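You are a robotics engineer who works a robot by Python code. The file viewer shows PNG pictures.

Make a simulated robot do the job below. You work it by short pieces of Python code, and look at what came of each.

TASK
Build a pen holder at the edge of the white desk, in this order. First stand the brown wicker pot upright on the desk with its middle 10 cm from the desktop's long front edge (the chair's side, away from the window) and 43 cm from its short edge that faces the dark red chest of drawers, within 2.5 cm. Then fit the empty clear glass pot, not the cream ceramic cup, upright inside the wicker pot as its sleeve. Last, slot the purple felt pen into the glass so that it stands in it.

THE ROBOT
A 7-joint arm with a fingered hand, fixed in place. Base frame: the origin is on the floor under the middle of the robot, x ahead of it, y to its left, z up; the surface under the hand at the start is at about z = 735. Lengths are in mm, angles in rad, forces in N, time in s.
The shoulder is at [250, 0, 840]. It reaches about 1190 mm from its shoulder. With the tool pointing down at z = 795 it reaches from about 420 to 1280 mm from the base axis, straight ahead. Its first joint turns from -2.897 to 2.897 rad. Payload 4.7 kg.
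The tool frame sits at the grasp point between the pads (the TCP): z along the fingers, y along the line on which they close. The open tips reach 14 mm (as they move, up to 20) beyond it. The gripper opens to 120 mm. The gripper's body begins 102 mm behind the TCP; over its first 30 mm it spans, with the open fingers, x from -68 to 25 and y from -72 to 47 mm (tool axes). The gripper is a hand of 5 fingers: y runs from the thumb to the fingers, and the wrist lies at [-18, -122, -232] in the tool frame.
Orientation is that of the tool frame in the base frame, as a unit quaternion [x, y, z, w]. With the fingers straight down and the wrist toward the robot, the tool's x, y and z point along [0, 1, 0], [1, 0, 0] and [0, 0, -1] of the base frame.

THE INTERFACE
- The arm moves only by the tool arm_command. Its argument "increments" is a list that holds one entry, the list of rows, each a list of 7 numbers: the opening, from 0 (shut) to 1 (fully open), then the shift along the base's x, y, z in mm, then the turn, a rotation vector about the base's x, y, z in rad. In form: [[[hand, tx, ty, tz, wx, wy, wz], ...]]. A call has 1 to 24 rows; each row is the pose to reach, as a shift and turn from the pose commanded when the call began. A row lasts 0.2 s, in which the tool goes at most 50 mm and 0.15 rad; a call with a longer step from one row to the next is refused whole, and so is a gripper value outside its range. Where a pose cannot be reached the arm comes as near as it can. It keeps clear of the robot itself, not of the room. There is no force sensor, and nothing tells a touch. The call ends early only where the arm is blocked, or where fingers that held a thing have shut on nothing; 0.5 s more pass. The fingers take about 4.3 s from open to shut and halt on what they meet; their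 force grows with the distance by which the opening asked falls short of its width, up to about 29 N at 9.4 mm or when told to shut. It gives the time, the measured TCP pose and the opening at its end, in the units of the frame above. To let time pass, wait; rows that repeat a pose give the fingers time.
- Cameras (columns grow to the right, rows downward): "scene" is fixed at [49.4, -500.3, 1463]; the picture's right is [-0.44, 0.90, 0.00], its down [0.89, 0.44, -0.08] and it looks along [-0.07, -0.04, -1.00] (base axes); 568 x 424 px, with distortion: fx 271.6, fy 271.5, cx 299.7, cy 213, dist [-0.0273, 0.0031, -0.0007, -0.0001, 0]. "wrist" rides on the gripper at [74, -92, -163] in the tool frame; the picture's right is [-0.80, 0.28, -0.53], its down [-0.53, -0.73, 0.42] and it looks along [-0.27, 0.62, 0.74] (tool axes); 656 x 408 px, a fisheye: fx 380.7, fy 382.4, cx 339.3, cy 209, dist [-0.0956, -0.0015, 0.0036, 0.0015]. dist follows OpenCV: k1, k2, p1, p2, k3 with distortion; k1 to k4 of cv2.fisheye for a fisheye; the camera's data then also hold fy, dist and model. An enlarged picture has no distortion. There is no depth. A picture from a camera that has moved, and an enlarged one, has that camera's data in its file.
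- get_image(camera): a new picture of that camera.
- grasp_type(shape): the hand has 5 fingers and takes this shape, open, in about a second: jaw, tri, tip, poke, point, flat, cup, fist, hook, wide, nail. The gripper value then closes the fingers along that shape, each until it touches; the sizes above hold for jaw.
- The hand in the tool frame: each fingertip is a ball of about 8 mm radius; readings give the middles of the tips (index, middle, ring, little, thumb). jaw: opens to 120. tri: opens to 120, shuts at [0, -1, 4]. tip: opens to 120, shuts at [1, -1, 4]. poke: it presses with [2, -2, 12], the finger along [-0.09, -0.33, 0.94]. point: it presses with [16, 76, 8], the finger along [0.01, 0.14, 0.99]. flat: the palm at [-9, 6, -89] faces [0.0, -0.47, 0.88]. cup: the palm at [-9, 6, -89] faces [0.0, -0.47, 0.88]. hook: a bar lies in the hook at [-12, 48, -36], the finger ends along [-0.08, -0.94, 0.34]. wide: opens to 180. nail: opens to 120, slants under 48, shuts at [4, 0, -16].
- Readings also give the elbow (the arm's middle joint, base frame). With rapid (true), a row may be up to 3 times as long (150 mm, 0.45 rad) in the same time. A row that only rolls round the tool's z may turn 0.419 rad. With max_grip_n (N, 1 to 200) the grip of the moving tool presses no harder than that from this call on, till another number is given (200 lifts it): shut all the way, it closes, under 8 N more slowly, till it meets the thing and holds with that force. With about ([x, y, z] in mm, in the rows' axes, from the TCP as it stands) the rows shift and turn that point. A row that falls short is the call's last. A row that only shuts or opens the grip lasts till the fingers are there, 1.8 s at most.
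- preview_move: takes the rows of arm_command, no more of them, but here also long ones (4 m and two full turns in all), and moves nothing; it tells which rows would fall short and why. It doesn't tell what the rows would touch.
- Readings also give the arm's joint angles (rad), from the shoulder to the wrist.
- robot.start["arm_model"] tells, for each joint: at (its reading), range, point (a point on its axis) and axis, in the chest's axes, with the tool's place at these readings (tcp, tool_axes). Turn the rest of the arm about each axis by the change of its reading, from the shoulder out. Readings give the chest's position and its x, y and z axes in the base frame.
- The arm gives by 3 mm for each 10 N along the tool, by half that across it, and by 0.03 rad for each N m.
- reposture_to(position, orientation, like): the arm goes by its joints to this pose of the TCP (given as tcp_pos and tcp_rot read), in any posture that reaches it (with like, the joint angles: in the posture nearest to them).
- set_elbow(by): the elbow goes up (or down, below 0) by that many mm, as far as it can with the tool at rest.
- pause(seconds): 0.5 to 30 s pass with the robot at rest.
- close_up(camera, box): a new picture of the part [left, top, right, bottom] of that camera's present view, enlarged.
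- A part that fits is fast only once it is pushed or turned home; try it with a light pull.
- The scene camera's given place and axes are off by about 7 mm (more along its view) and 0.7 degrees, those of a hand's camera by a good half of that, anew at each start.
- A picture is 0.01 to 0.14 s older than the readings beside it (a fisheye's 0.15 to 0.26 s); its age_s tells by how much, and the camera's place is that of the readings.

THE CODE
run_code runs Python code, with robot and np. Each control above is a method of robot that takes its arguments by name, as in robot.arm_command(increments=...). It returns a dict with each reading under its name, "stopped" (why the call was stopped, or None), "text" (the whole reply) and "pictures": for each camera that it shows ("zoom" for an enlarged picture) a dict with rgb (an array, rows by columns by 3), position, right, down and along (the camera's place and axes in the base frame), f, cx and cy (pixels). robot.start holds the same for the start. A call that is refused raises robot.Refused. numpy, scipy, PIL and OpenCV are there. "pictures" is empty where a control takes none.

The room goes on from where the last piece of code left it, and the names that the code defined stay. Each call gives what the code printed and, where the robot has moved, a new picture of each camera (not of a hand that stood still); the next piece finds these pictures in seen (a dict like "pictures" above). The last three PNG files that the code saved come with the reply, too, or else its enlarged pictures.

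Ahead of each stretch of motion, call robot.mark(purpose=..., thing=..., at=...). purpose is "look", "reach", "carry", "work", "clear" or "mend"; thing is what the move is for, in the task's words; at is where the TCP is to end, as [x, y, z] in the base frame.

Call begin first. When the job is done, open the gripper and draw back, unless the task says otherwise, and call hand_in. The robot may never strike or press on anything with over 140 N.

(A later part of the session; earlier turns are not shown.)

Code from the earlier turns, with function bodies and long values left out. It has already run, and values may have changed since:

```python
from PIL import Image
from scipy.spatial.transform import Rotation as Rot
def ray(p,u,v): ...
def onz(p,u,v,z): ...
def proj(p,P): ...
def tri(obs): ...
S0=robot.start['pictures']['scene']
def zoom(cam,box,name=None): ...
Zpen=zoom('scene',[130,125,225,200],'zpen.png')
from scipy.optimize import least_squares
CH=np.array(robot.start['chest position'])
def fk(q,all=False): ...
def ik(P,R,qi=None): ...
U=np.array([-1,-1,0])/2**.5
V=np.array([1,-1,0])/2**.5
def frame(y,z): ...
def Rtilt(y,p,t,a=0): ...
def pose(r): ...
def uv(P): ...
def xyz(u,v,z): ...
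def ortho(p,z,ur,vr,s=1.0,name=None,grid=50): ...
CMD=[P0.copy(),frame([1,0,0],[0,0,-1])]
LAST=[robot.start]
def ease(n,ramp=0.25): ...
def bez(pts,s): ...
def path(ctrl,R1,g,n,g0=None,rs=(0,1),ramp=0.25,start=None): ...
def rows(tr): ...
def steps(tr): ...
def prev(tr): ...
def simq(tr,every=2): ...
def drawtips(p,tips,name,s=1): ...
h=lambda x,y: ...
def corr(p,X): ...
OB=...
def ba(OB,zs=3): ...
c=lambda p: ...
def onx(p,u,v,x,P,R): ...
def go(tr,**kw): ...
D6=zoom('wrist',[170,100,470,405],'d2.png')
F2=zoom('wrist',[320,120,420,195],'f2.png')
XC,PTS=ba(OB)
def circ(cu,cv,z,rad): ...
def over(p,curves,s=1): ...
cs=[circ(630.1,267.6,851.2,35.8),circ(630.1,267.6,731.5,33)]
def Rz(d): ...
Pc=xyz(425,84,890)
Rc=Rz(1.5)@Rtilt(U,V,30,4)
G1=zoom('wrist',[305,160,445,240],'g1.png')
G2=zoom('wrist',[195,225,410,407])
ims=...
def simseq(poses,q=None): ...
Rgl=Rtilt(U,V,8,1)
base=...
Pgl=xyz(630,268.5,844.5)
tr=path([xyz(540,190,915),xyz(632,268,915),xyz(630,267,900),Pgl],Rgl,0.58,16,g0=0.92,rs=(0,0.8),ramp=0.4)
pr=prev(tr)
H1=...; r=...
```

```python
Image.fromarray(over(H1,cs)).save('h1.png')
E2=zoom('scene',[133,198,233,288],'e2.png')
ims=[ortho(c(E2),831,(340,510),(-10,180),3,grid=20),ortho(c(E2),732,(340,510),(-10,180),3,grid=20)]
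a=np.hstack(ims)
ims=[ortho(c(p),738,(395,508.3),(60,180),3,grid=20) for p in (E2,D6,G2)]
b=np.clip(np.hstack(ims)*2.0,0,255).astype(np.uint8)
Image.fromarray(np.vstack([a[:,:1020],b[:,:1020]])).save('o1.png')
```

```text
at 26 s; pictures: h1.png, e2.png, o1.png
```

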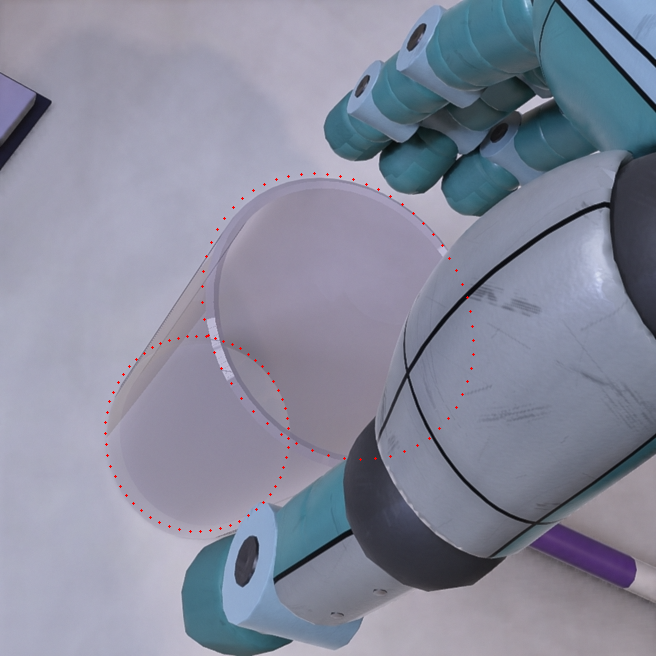

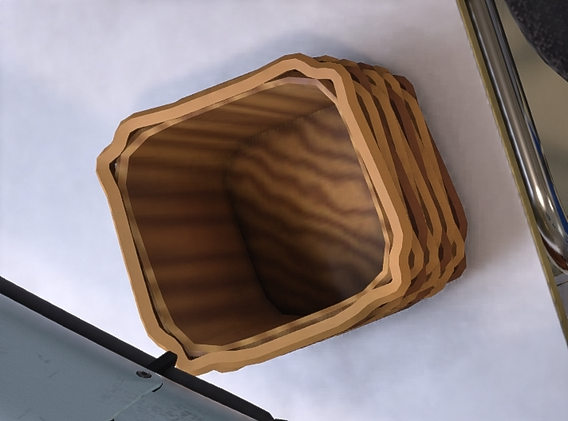

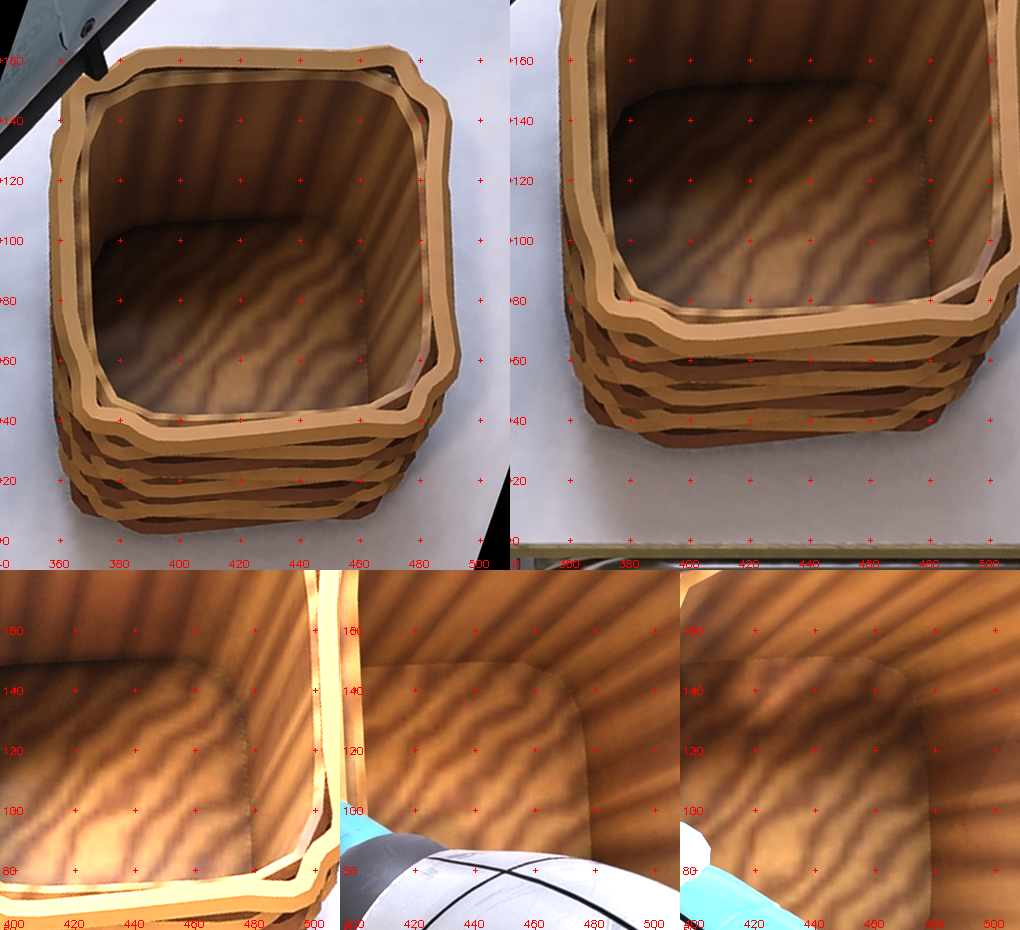

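```python
r=go([(0.3,CMD[0].copy(),CMD[1].copy())],max_grip_n=15)
P6,R6=pose(r); tips=np.array(r['fingertips'])@R6.T+P6
print([uv(t).round(1) for t in tips])
H2=zoom('wrist',[220,150,460,407]);Image.fromarray(over(H2,cs)).save('h1.png')
H3=zoom('scene',[35,135,140,225]);Image.fromarray(over(H3,cs,2)).save('h3.png')
```

```text
time_s: 28.2
tcp_pos: [175.7, -1006.9, 845.1]
tcp_rot: [0.921, -0.383, 0.062, 0.034]
opening: 62.9
shape: wide
fingertips: [[6.6, 39.0, 4.6], [-12.8, 38.5, 4.4], [-32.2, 34.7, 0.4], [-50.8, 37.8, -13.7], [-0.7, -42.0, 4.2]]
joint angles: [1.593, 1.183, -0.236, 0.649, 2.717, -1.0, -2.197]
elbow: [238.9, -448.0, 1041.9]
joints allow a turn about the tool's z of: [0.175, -0.175]
stopped None err 2.4 0.0028 uv [632.295 268.418 845.1  ]
[array([671.4, 275.4, 842.1]), array([670.8, 256.2, 839.5]), array([666.9, 236.5, 840.7]), array([669.8, 216.1, 852.1]), array([590.4, 268.5, 840.2])]
at 28 s; pictures: scene, wrist, h1.png, h3.png
```

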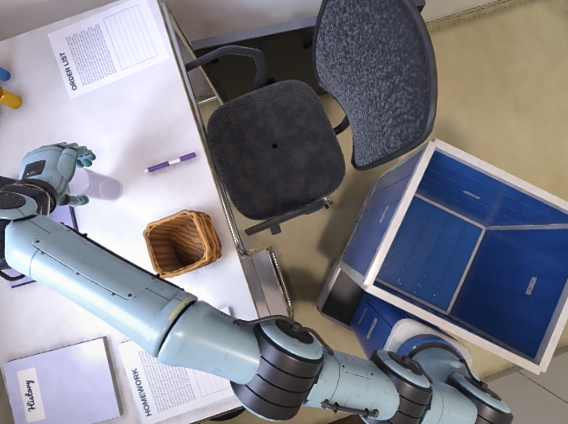

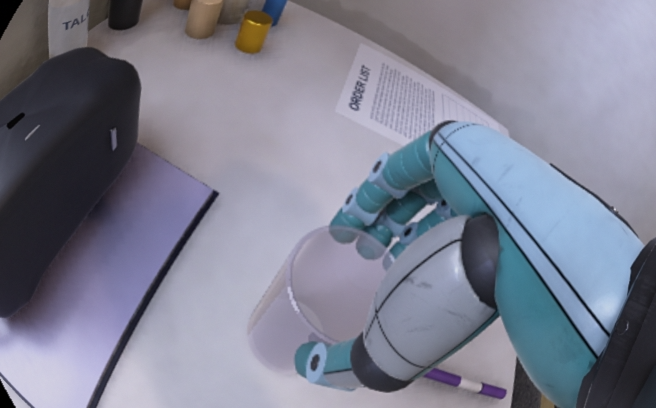

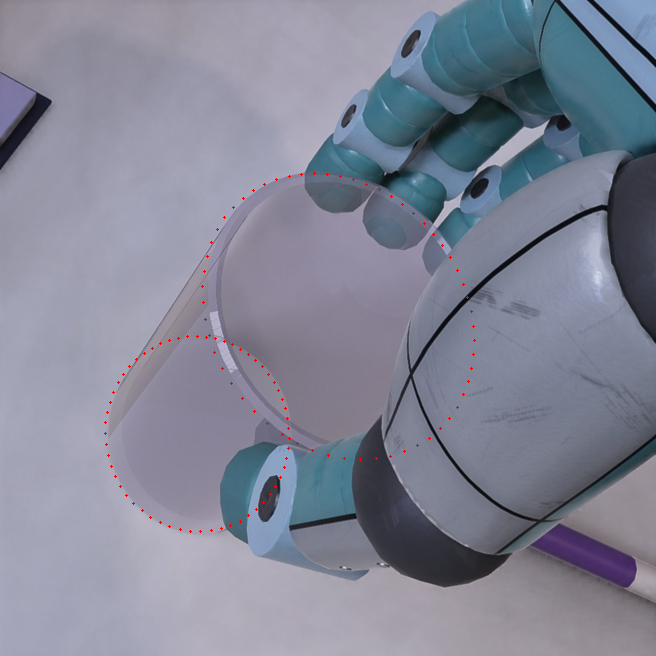

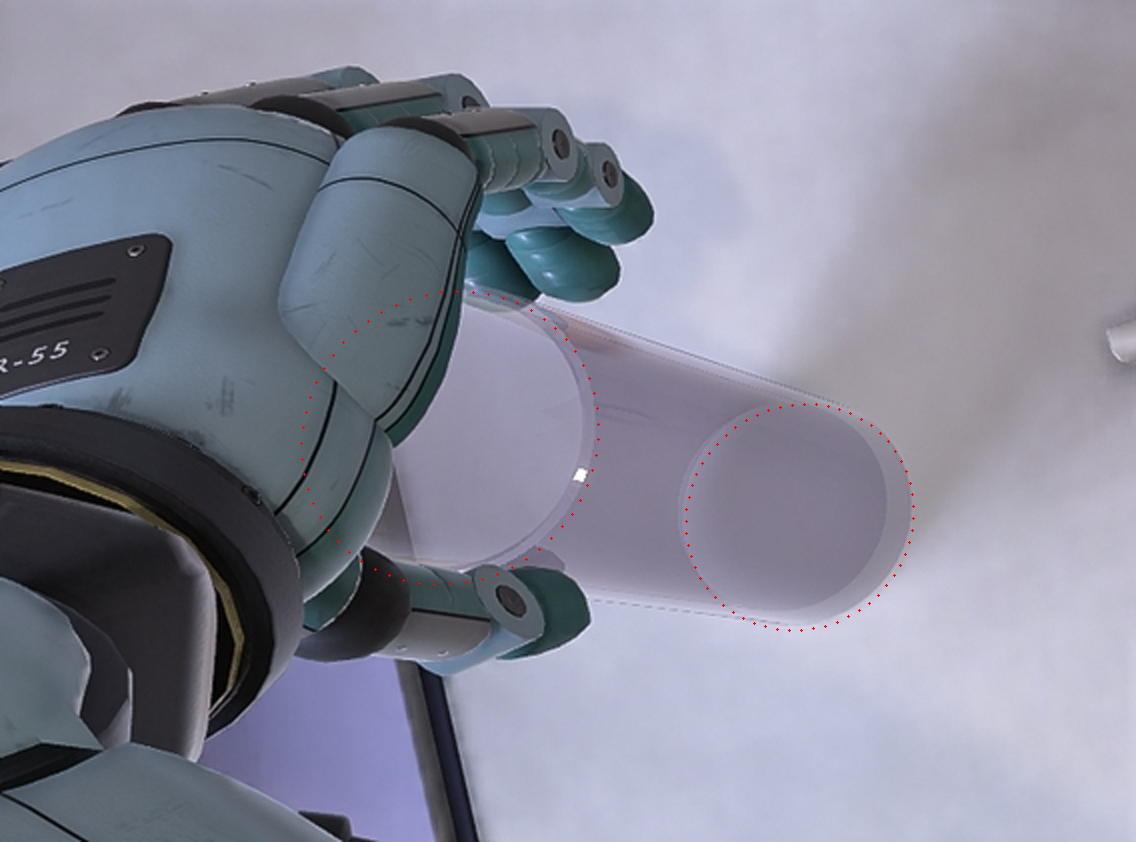

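```python
Pin=xyz(425.5,99.5,851); Pov=xyz(425.5,99.5,968)
tr=path([xyz(628,267,930),xyz(570,220,1010),xyz(430,103,1005),Pov],Rgl,0.26,20,ramp=0.35)
for g,p,_ in tr:
    d=np.maximum(np.abs(np.array([425.5,98.5])-uv(p)[:2])-68,0); print((round(np.linalg.norm(d)-36),round(p[2]-114-837)),end=' ')
simq(tr,5); pr=prev(tr)
if 'every row is in reach' in pr['text']:
    robot.mark(purpose='carry',thing='clear glass pot',at=[float(x) for x in Pin])
    r=go(tr)
    P,R=pose(r)
    cs2=[(cu-P6)@R6@R.T+P for cu in cs]
    H2b=zoom('wrist',[220,150,460,407]);Image.fromarray(over(H2b,cs2)).save('h1.png')
    H3b=zoom('scene',[115,195,235,300]);Image.fromarray(over(H3b,cs2,2)).save('h3.png')
```

```text
(134, -104) (134, -96) (132, -84) (127, -68) (119, -50) (107, -32) (92, -15) (74, 0) (54, 12) (33, 21) (11, 29) (-11, 34) (-30, 38) (-36, 39) (-36, 39) (-36, 36) (-36, 32) (-36, 26) (-36, 19) (-36, 17) 0 [630. 268. 847.] [ 1.59  1.18 -0.24  0.65  2.72 -1.   -2.2 ] 0.0 wrist [ 232. -881. 1072.]
5 [609. 252. 919.] [ 1.59  1.09 -0.26  0.71  2.73 -1.06 -2.22] 0.0 wrist [ 234. -854. 1144.]
10 [535. 190. 980.] [ 1.58  0.76 -0.25  1.17  2.69 -0.93 -2.14] 0.0 wrist [ 244. -758. 1205.]
15 [450. 120. 987.] [ 1.56  0.48 -0.21  1.55  2.62 -0.81 -2.04] 0.0 wrist [ 254. -648. 1213.]
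19 [425.  99. 968.] [ 1.56  0.41 -0.19  1.67  2.58 -0.75 -1.98] 0.0 wrist [ 257. -617. 1193.]
steps (np.float64(23.22485888162806), 9.503284268315799e-17)
every row is in reach
fingertips at the last pose, as now bent (base frame): [[180.0, -774.0, 965.0], [166.0, -760.0, 964.0], [155.0, -744.0, 965.0], [138.0, -731.0, 976.0], [232.0, -712.0, 964.0]]
time_s: 32.6
tcp_pos: [201.9, -742.0, 968.6]
tcp_rot: [0.921, -0.383, 0.062, 0.035]
opening: 62.4
shape: wide
fingertips: [[6.6, 39.0, 4.6], [-12.8, 38.5, 4.4], [-32.2, 34.7, 0.4], [-50.6, 37.1, -14.2], [-0.7, -42.0, 4.2]]
joint angles: [1.562, 0.377, -0.115, 1.635, 2.581, -0.75, -1.977]
elbow: [252.0, -190.9, 1291.0]
joints allow a turn about the tool's z of: [1.571, -0.349]
stopped None err 1.1 0.0024 uv [426.456  99.631 968.6  ]
at 33 s; pictures: scene, wrist, h1.png, h3.png
```

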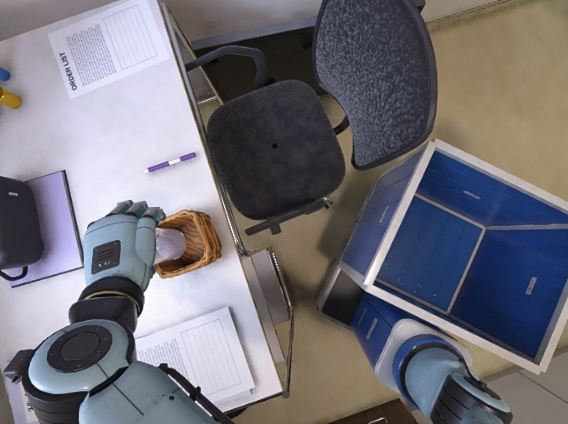

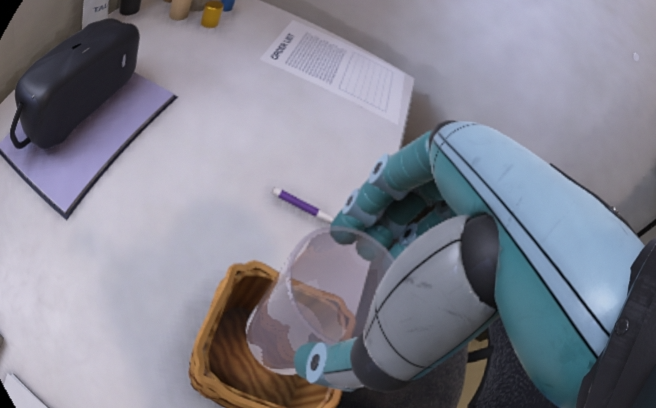

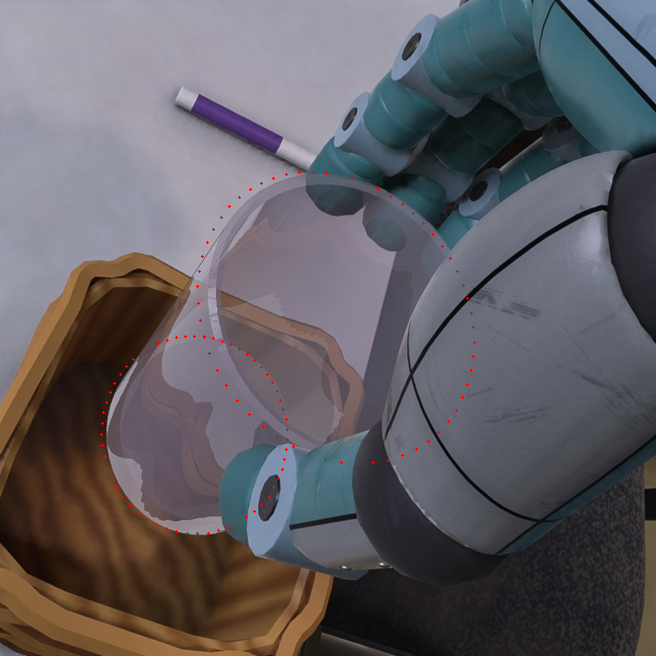

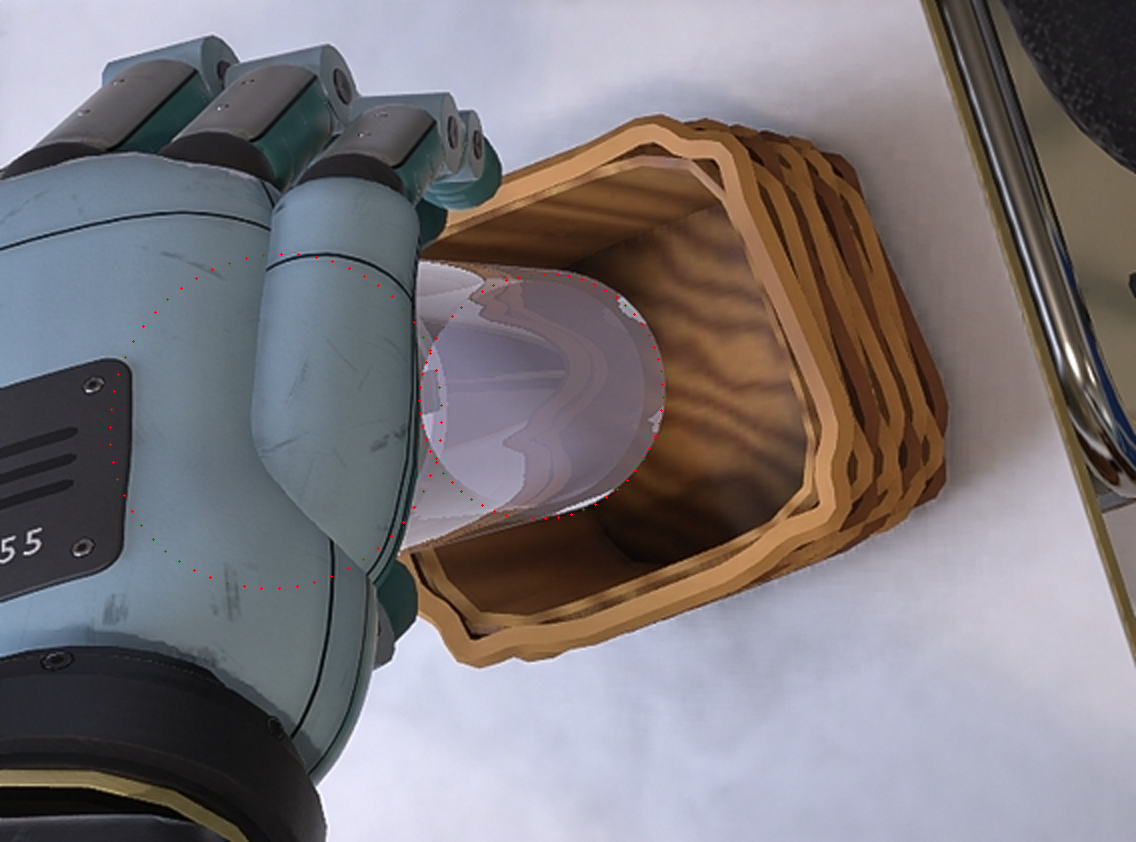

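```python
Pin=xyz(425.5,99.5,849.5)
robot.mark(purpose='carry',thing='clear glass pot',at=[float(x) for x in Pin])
tr=path([Pin],Rgl,0.26,12,ramp=0.5)
r=go(tr)
P,R=pose(r)
cs2=[(cu-P6)@R6@R.T+P for cu in cs]
H2c=zoom('wrist',[220,150,460,407]);Image.fromarray(np.hstack([H2b['rgb'],H2c['rgb']])).save('h1.png')
H3c=zoom('scene',[115,195,235,300]);Image.fromarray(over(H3c,cs2,2)).save('h3.png')
```

```text
time_s: 35.3
tcp_pos: [203.8, -741.7, 850.8]
tcp_rot: [0.921, -0.383, 0.062, 0.034]
opening: 61.3
shape: wide
fingertips: [[7.5, 39.8, 5.1], [-12.6, 39.7, 4.8], [-32.2, 34.7, 0.4], [-50.6, 37.1, -14.2], [0.2, -42.3, 2.6]]
joint angles: [1.56, 0.405, -0.007, 1.74, 2.386, -0.559, -1.735]
elbow: [253.7, -229.6, 1271.6]
joints allow a turn about the tool's z of: [1.745, -0.349]
stopped None err 1.9 0.0028 uv [424.9   100.763 850.8  ]
at 35 s; pictures: scene, wrist, h1.png, h3.png
```

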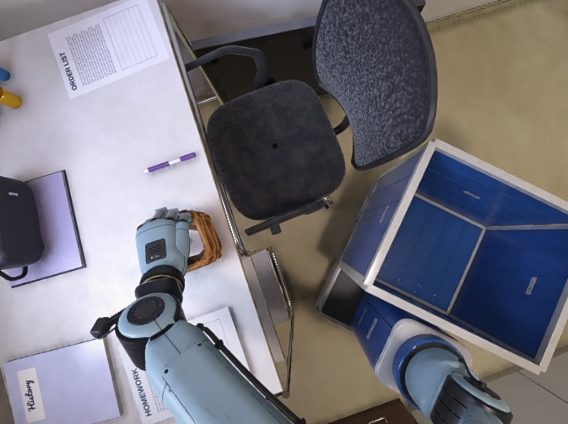

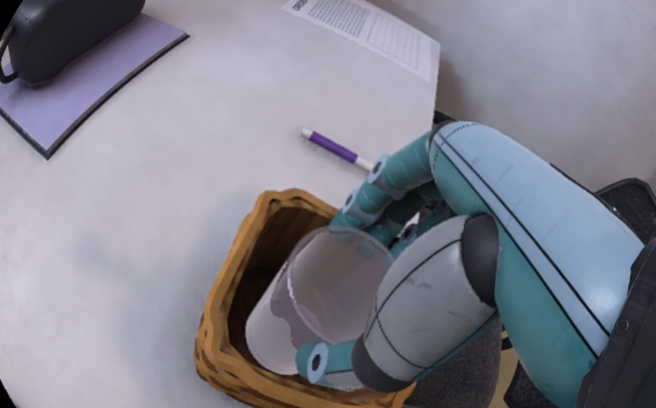

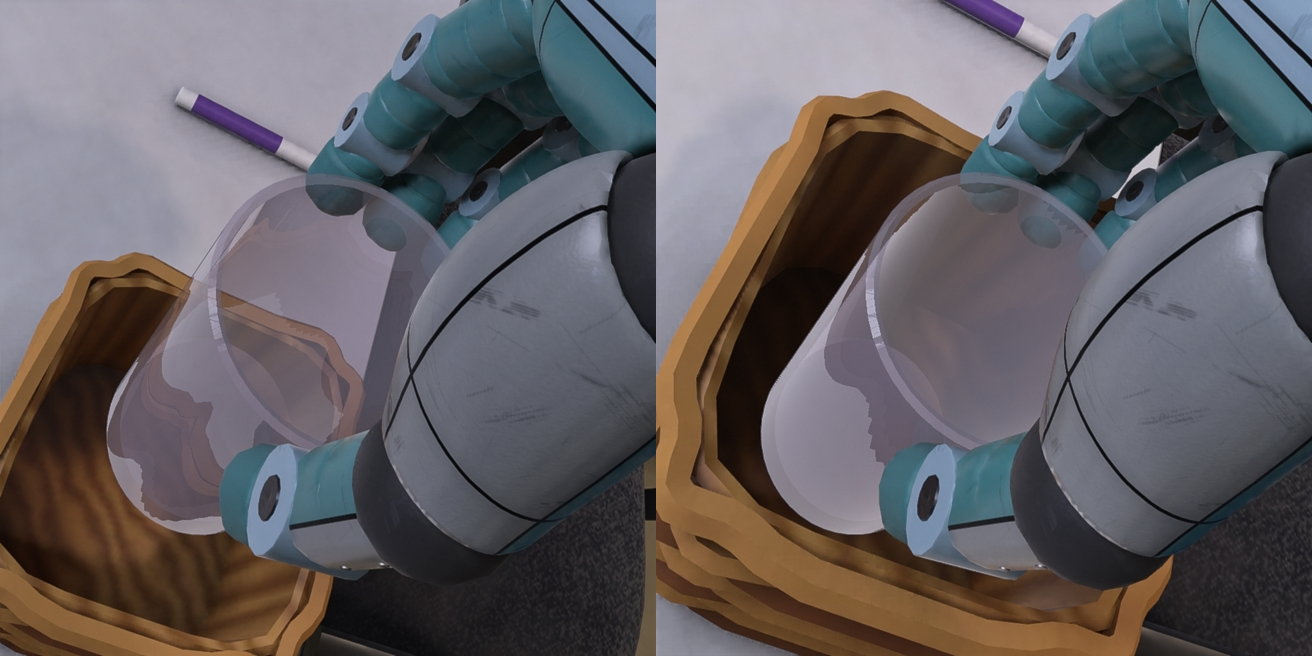

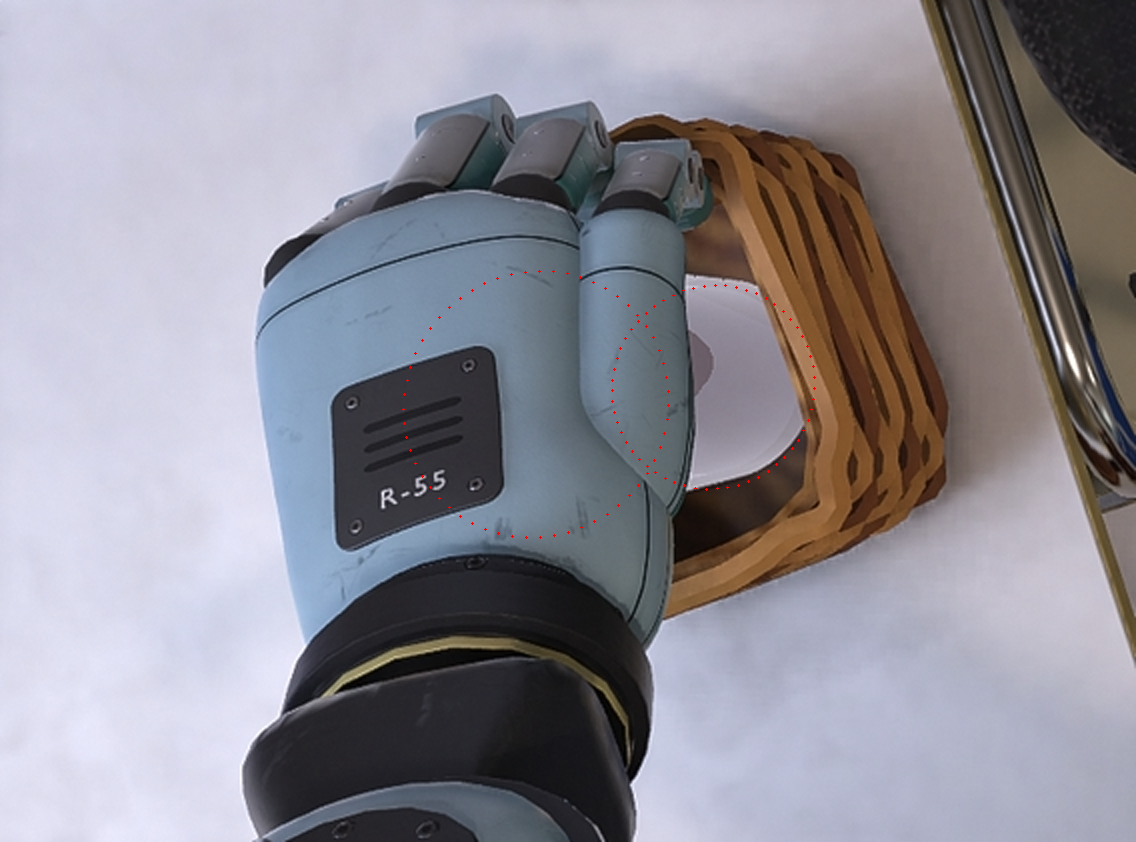

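```python
Pc=xyz(432,98,895)
robot.mark(purpose='clear',thing='clear glass pot',at=[float(x) for x in Pc])
tr=[(0.48,CMD[0].copy(),CMD[1].copy())]+path([xyz(425.5,99.5,885),Pc],Rgl,0.48,5,ramp=0.4)
r=go(tr)
W7=None
```

```text
time_s: 38.0
tcp_pos: [196.0, -743.3, 895.6]
tcp_rot: [0.921, -0.383, 0.062, 0.034]
opening: 87.4
shape: wide
fingertips: [[7.6, 51.4, 5.6], [-13.0, 51.2, 4.9], [-32.0, 52.1, -0.5], [-50.7, 54.0, -15.3], [0.1, -52.4, 4.2]]
joint angles: [1.571, 0.389, -0.042, 1.696, 2.482, -0.623, -1.855]
elbow: [249.3, -214.8, 1279.5]
joints allow a turn about the tool's z of: [1.745, -0.349]
stopped None err 1.8 0.0028 uv [431.547  96.379 895.6  ]
at 38 s; pictures: scene, wrist
```

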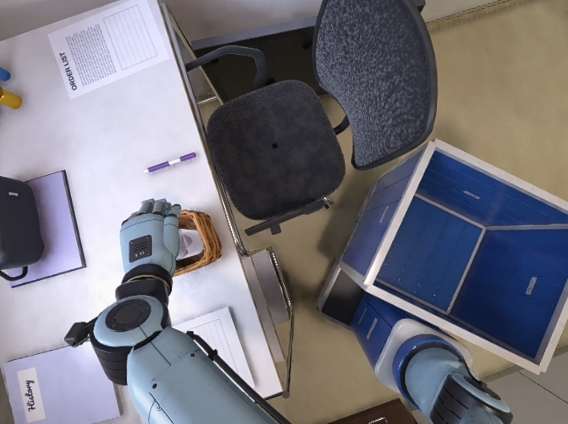

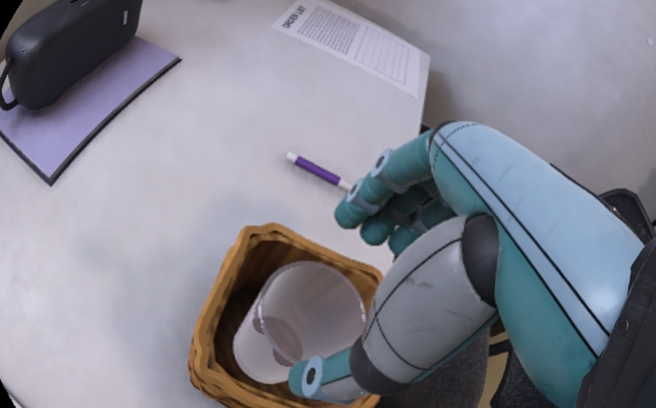

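```python
Rp=Rtilt(U,V,0,0); Pp=xyz(646,43.5,745); Pp0=xyz(646,43.5,760)
tr=path([xyz(560,65,915),xyz(646,43.5,890),xyz(646,43.5,830),Pp0],Rp,0.17,16,g0=0.48,rs=(0,0.75),ramp=0.4)
for g,p,rr in tr:
    t=uv(p+rr@[0,-(g*90+14),4]); print(t.round(),end=' ')
pr=prev(tr)
if 'every row is in reach' in pr['text']:
    robot.mark(purpose='reach',thing='purple felt pen',at=[float(x) for x in Pp])
    r=go(tr)
    P7,R7=pose(r); tips7=np.array(r['fingertips'])@R7.T+P7
    print([uv(t).round(1) for t in tips7])
    J1=zoom('wrist',[250,220,400,350]); drawtips(c(J1),tips7,'j1.png')
    J2=zoom('scene',[135,120,225,190]); drawtips(c(J2),tips7,'j2.png',2)
```

```text
[379.  98. 891.] [389.  95. 892.] [406.  91. 894.] [429.  86. 896.] [456.  80. 897.] [485.  73. 896.] [515.  66. 892.] [544.  60. 885.] [571.  54. 873.] [594.  49. 854.] [609.  45. 830.] [615.  44. 806.] [616.  44. 785.] [617.  44. 769.] [617.  44. 759.] [617.  43. 756.] steps (np.float64(27.649906624546688), 0.01650305130024238)
every row is in reach
fingertips at the last pose, as now bent (base frame): [[-25.0, -899.0, 756.0], [-39.0, -885.0, 756.0], [-53.0, -872.0, 761.0], [-68.0, -860.0, 777.0], [44.0, -820.0, 757.0]]
time_s: 41.5
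tcp_pos: [6.8, -857.6, 760.0]
tcp_rot: [0.924, -0.382, 0.002, -0.001]
opening: 29.8
shape: wide
fingertips: [[6.8, 22.8, 5.1], [-12.9, 22.8, 5.0], [-32.1, 24.1, -0.4], [-51.4, 26.7, -14.0], [-0.2, -24.6, 5.0]]
joint angles: [1.792, 0.796, -0.024, 1.281, 2.548, -0.607, -2.168]
elbow: [163.5, -364.0, 1158.4]
joints allow a turn about the tool's z of: [1.222, -0.175]
stopped None err 0.2 0.0047 uv [646.154  43.416 760.   ]
[array([668.9,  50.3, 754.8]), array([669. ,  30.6, 754.9]), array([670.3,  11.3, 760.2]), array([673. ,  -8. , 773.8]), array([621.5,  43.2, 755.1])]
at 42 s; pictures: scene, wrist, j1.png, j2.png
```

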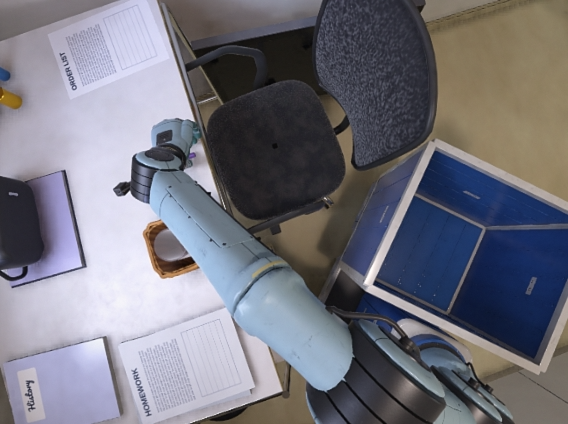

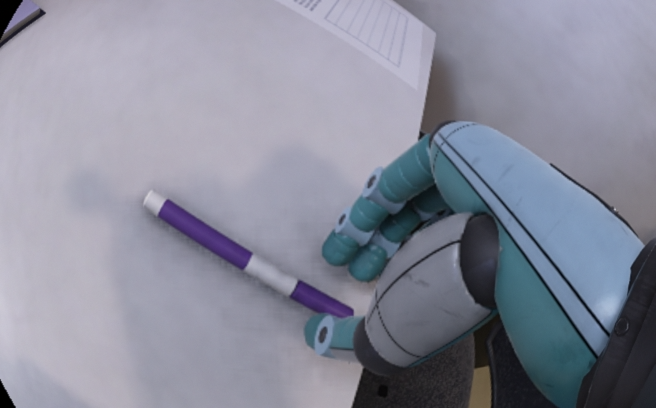

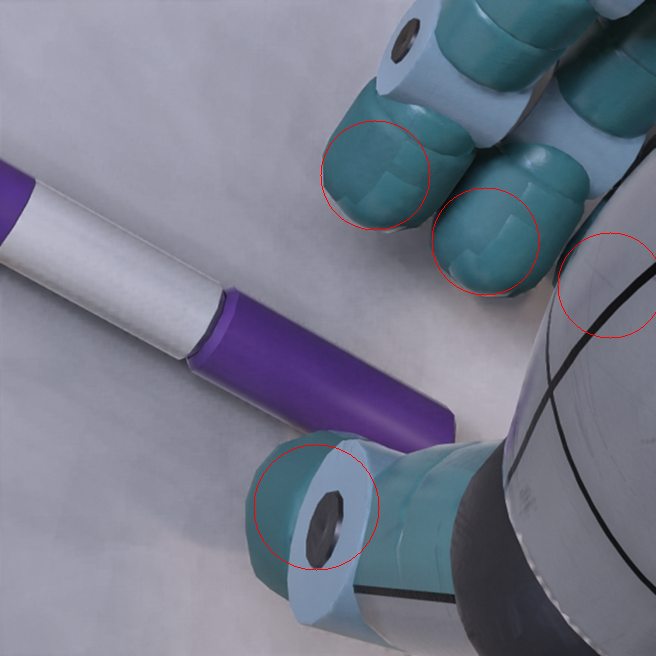

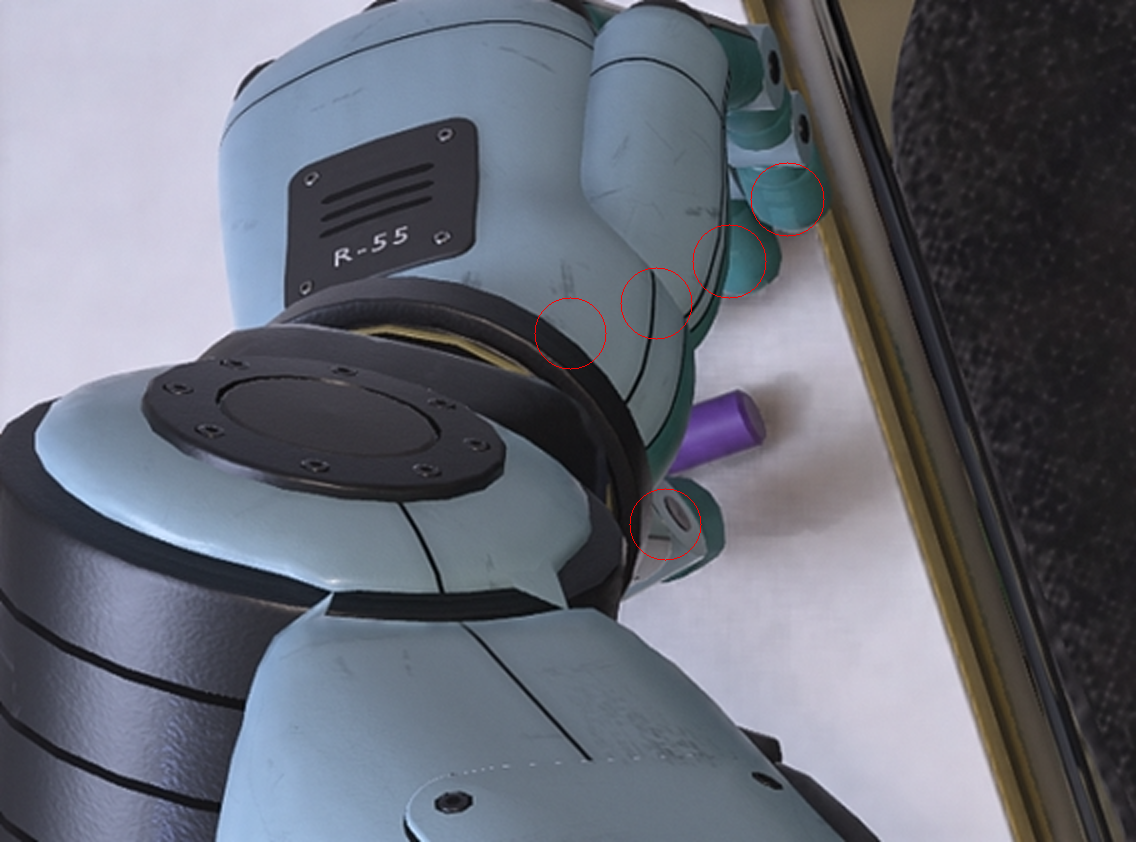

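```python
ob=[(c(J1),207,325),(c(G1),417,363),(c(Zpen),302.5,194.5)]
for s in ([0,1,2],[0,1],[0,2],[1,2]):
    X,e=tri([ob[i] for i in s]); print(s,uv(X),np.round(e,1))
X,e=tri([(c(G1),567.5,397),(c(Zpen),384,166.5)]);print('end',uv(X),e)
o,d1=ray(c(J1),236,288);o,d2=ray(c(J1),192,372);X,_=tri(ob);print('dia',np.linalg.norm(d1-d2)*np.linalg.norm(X-o))
print(uv(onz(c(J1),455,414,X[2]+3)))
J3=zoom('scene',[133,205,223,288]); Image.fromarray(over(J3,[circ(425.5,99,857,35.8)],2)).save('j3.png')
```

```text
[0, 1, 2] [642.24   62.362 742.517] [0.9 1.1 0.6]
[0, 1] [640.535  62.811 744.431] [0.8 0.8]
[0, 2] [642.015  61.782 743.438] [0.4 0.4]
[1, 2] [644.009  63.22  740.052] [0.2 0.2]
end [644.514  22.836 739.929] [0.467634174711852, 0.467634174711619]
dia 12.586236158777709
[647.125  22.797 745.517]
at 42 s; pictures: j3.png
```

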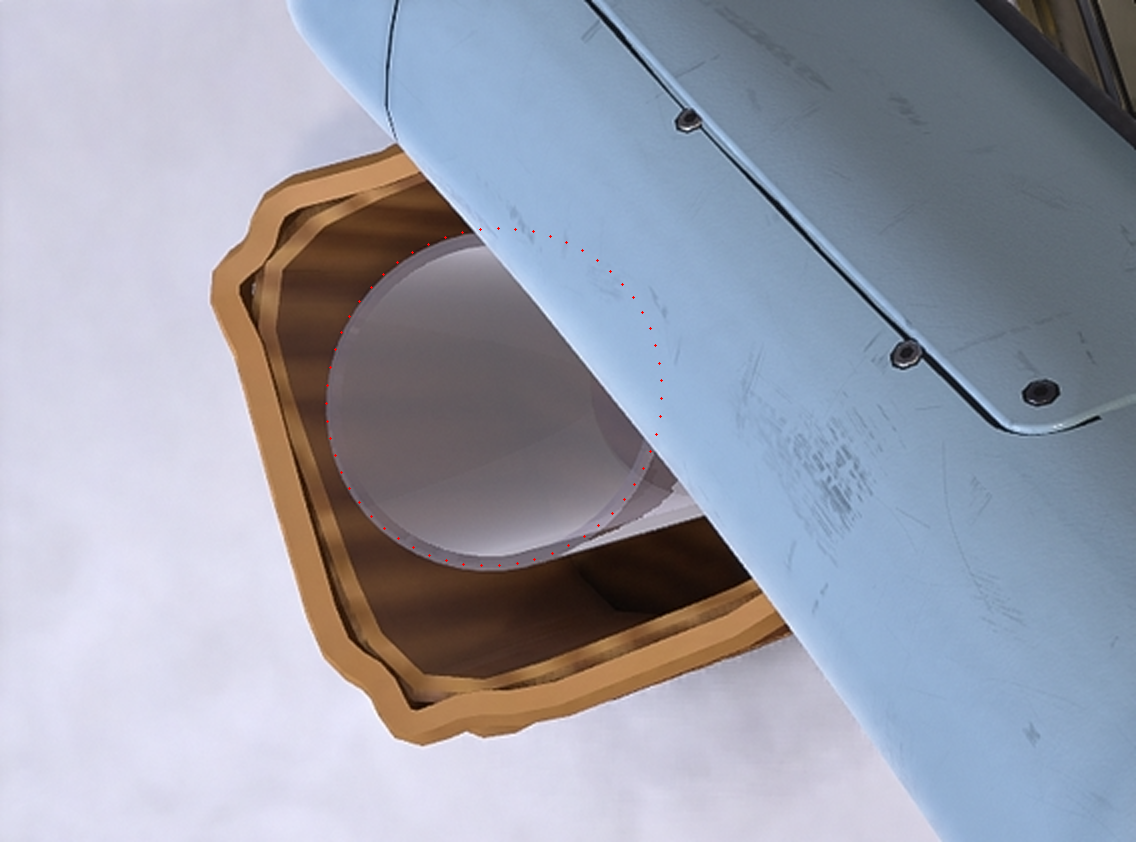

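```python
OB['gap']=([(J1,207,325),(G1,417,363),(Zpen,302.5,194.5)],'pen',0.4)
OB['cend']=([(G1,567.5,397),(Zpen,384,166.5)],'pen',0.5)
OB['pen']=([(F2,176,318),(Zpen,122,253),(G1,97,287)],'pen',0.6)
OB['i7']=([(J1,381,172)],tips7[0],1.0);OB['m7']=([(J1,493,238)],tips7[1],1.0)
OB['l7']=([(J2,*h(790,196))],tips7[3],1.2);OB['r7']=([(J2,*h(741,254))],tips7[2],1.5)
def ba2(OB,zs=3):
    names=list(OB); views=[]
    def vi(p):
        if np.linalg.norm(p['position']-S0['position'])<1: return None
        for i,v in enumerate(views):
            if np.linalg.norm(v-p['position'])<2: return i
        views.append(p['position']); return len(views)-1
    pre={n:[(vi(p),np.stack([p['right'],p['down'],p['along']],1),*ray(p,u,v)) for p,u,v in OB[n][0]] for n in names}
    nv=len(views); k=13+6*nv
    x0=np.r_[XC[:13],np.zeros(6*nv),np.concatenate([OB[n][1] if isinstance(OB[n][1],np.ndarray) else PTS[n] if n in PTS else tri([(c(p),u,v) for p,u,v in OB[n][0]])[0] for n in names])]
    sg=np.r_[7,7,14,[.012]*3,4,4,7,[.007]*3]; sv=np.tile([.6,.6,.6,.002,.002,.002],nv)
    def f(X):
        res=[X[:12]/sg,[(X[12]-735)/zs],X[13:k]/sv]
        xs={None:X[:6]}; xs.update({i:X[6:12]+X[13+6*i:19+6*i] for i in range(nv)})
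        Rs={i:Rot.from_rotvec(x[3:]).as_matrix() for i,x in xs.items()}
        for i,n in enumerate(names):
            P=X[k+3*i:k+3+3*i]; _,cc,s=OB[n]
            for v,M,o,d in pre[n]: res.append(np.cross(P-o-M@xs[v][:3],M@Rs[v]@M.T@d)/s)
            if isinstance(cc,np.ndarray): res.append((P-cc)/0.7)
            elif cc=='desk': res.append([(P[2]-X[12])/0.5])
            elif cc=='pen': res.append([(P[2]-X[12]-6.3)/0.4])
        return np.concatenate(res)
    s=least_squares(f,x0,x_scale=np.r_[sg,1,sv,np.ones(len(x0)-k)]); X=s.x
    cov=np.linalg.inv(s.jac.T@s.jac)
    print('cost',s.cost,'cam',X[:12],'desk',X[12],'+-',cov[12,12]**.5)
    return X,{n:X[k+3*i:k+3+3*i] for i,n in enumerate(names)}
XC2,PT2=ba2(OB)
for n in ('gap','cend','pen','dc','gtop','pc4'): print(n,uv(PT2[n]))
```

```text
cost 16.69254959825625 cam [-4.28   9.599 22.111 -0.007 -0.001  0.006 -1.006 -0.727 -9.271  0.004
 -0.002  0.011] desk 735.5863860090506 +- 1.2093362368316292
gap [642.165  62.577 742.023]
cend [642.791  22.448 741.903]
pen [642.841 151.131 741.756]
dc [ -2.849  -1.457 735.584]
gtop [627.947 265.732 853.922]
pc4 [362.757 149.888 836.623]
at 42 s; pictures: none, as the robot has not moved
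```

```python
XC=XC2
Pp=xyz(643.7,43.2,748)
robot.mark(purpose='reach',thing='purple felt pen',at=[float(x) for x in Pp])
tr=path([Pp],Rp,0.14,3,g0=0.17,ramp=0.5)+[(0.0,Pp,Rp)]
r=go(tr,max_grip_n=8)
P8,R8=pose(r); tips8=np.array(r['fingertips'])@R8.T+P8
print([uv(t).round(1) for t in tips8])
K1=zoom('wrist',[250,220,400,350]); drawtips(c(K1),tips8,'j1.png')
K2=zoom('scene',[135,120,225,190]); drawtips(c(K2),tips8,'j2.png',2)
```

```text
time_s: 43.9
tcp_pos: [7.7, -856.2, 749.2]
tcp_rot: [0.924, -0.382, 0.002, -0.001]
opening: 5.0
shape: wide
fingertips: [[7.5, 11.2, 4.7], [-13.0, 10.9, 5.3], [-31.2, 4.5, 0.1], [-50.6, 6.6, -13.6], [-0.8, -13.6, 4.5]]
joint angles: [1.791, 0.794, -0.012, 1.293, 2.527, -0.59, -2.142]
elbow: [167.1, -367.5, 1154.9]
joints allow a turn about the tool's z of: [1.222, -0.175]
stopped None err 1.5 0.0047 uv [644.528  43.063 749.2  ]
[array([655.7,  50.6, 744.5]), array([655.4,  30.1, 743.8]), array([649.1,  11.9, 749. ]), array([651.2,  -7.6, 762.6]), array([630.9,  42.3, 744.7])]
at 44 s; pictures: scene, wrist, j1.png, j2.png
```

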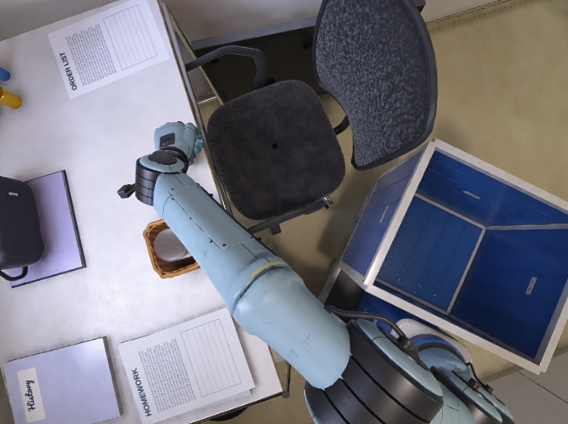

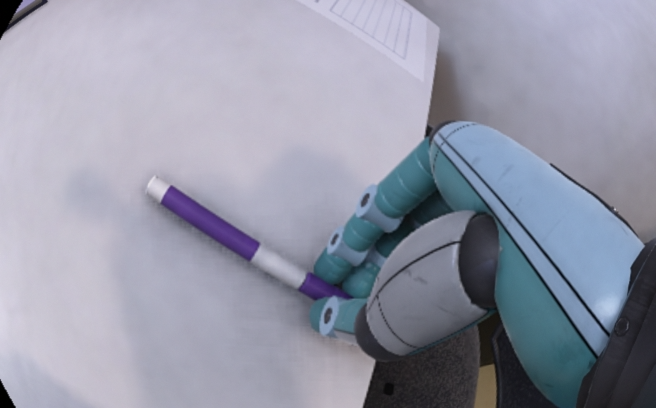

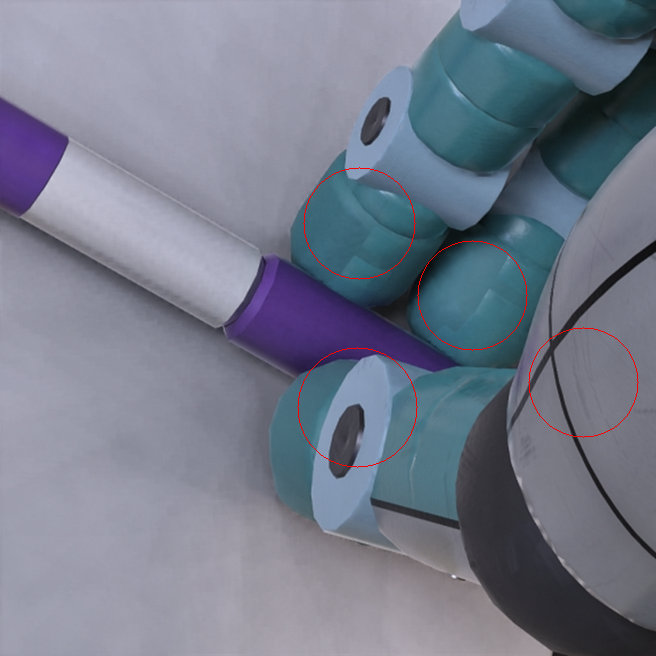

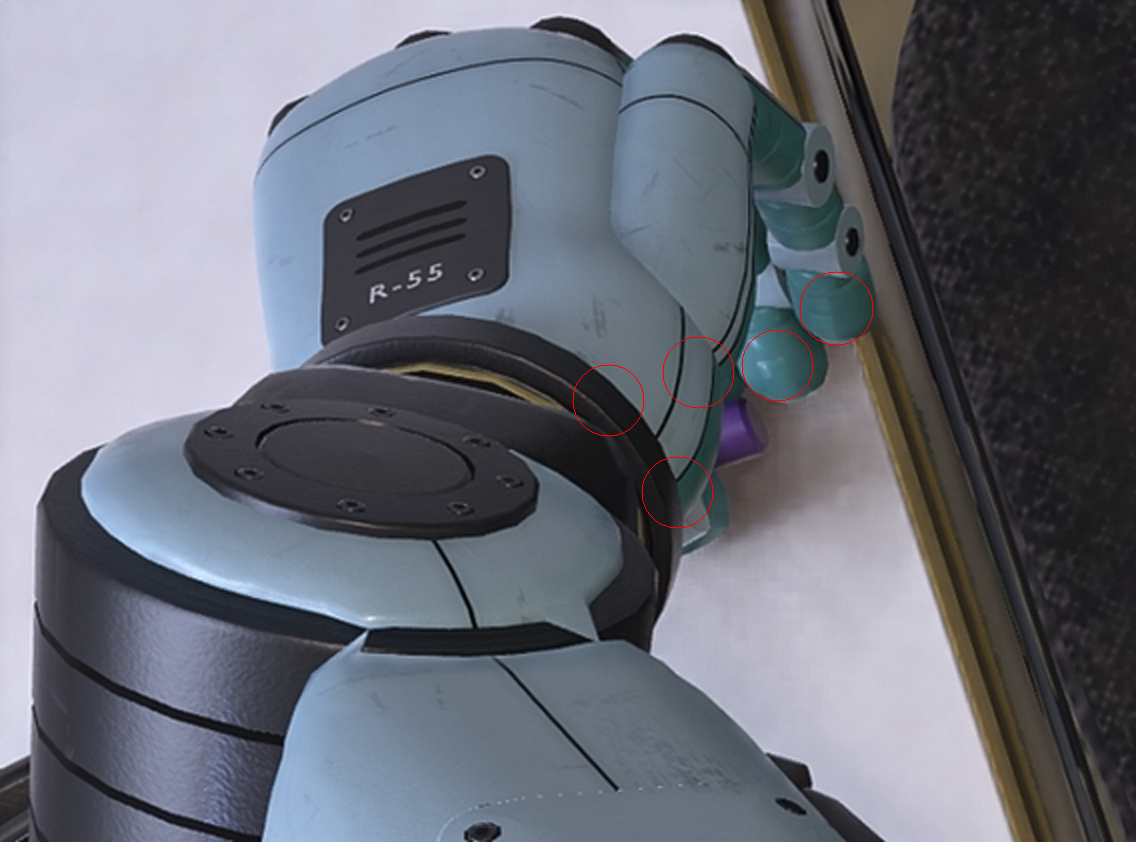

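```python
robot.mark(purpose='carry',thing='purple felt pen',at=[float(x) for x in xyz(412,105,878)])
W8=seen['wrist']
tr=path([xyz(643,44,795)],Rp,0.0,6,ramp=0.4)
r=go(tr)
K3=zoom('wrist',[250,220,400,350]); Image.fromarray(np.hstack([K1['rgb'],K3['rgb']])).save('j1.png')
```

```text
time_s: 45.5
tcp_pos: [10.1, -855.4, 794.8]
tcp_rot: [0.924, -0.382, 0.002, -0.001]
opening: 4.6
shape: wide
fingertips: [[8.2, 9.3, 5.3], [-12.8, 10.0, 4.9], [-32.4, 4.4, 0.3], [-49.7, 6.3, -14.3], [-0.8, -13.6, 4.5]]
joint angles: [1.789, 0.77, -0.04, 1.267, 2.587, -0.654, -2.213]
elbow: [169.9, -354.9, 1167.5]
joints allow a turn about the tool's z of: [1.222, -0.175]
stopped None err 0.8 0.0047 uv [642.265  44.194 794.8  ]
at 46 s; pictures: scene, wrist, j1.png
```

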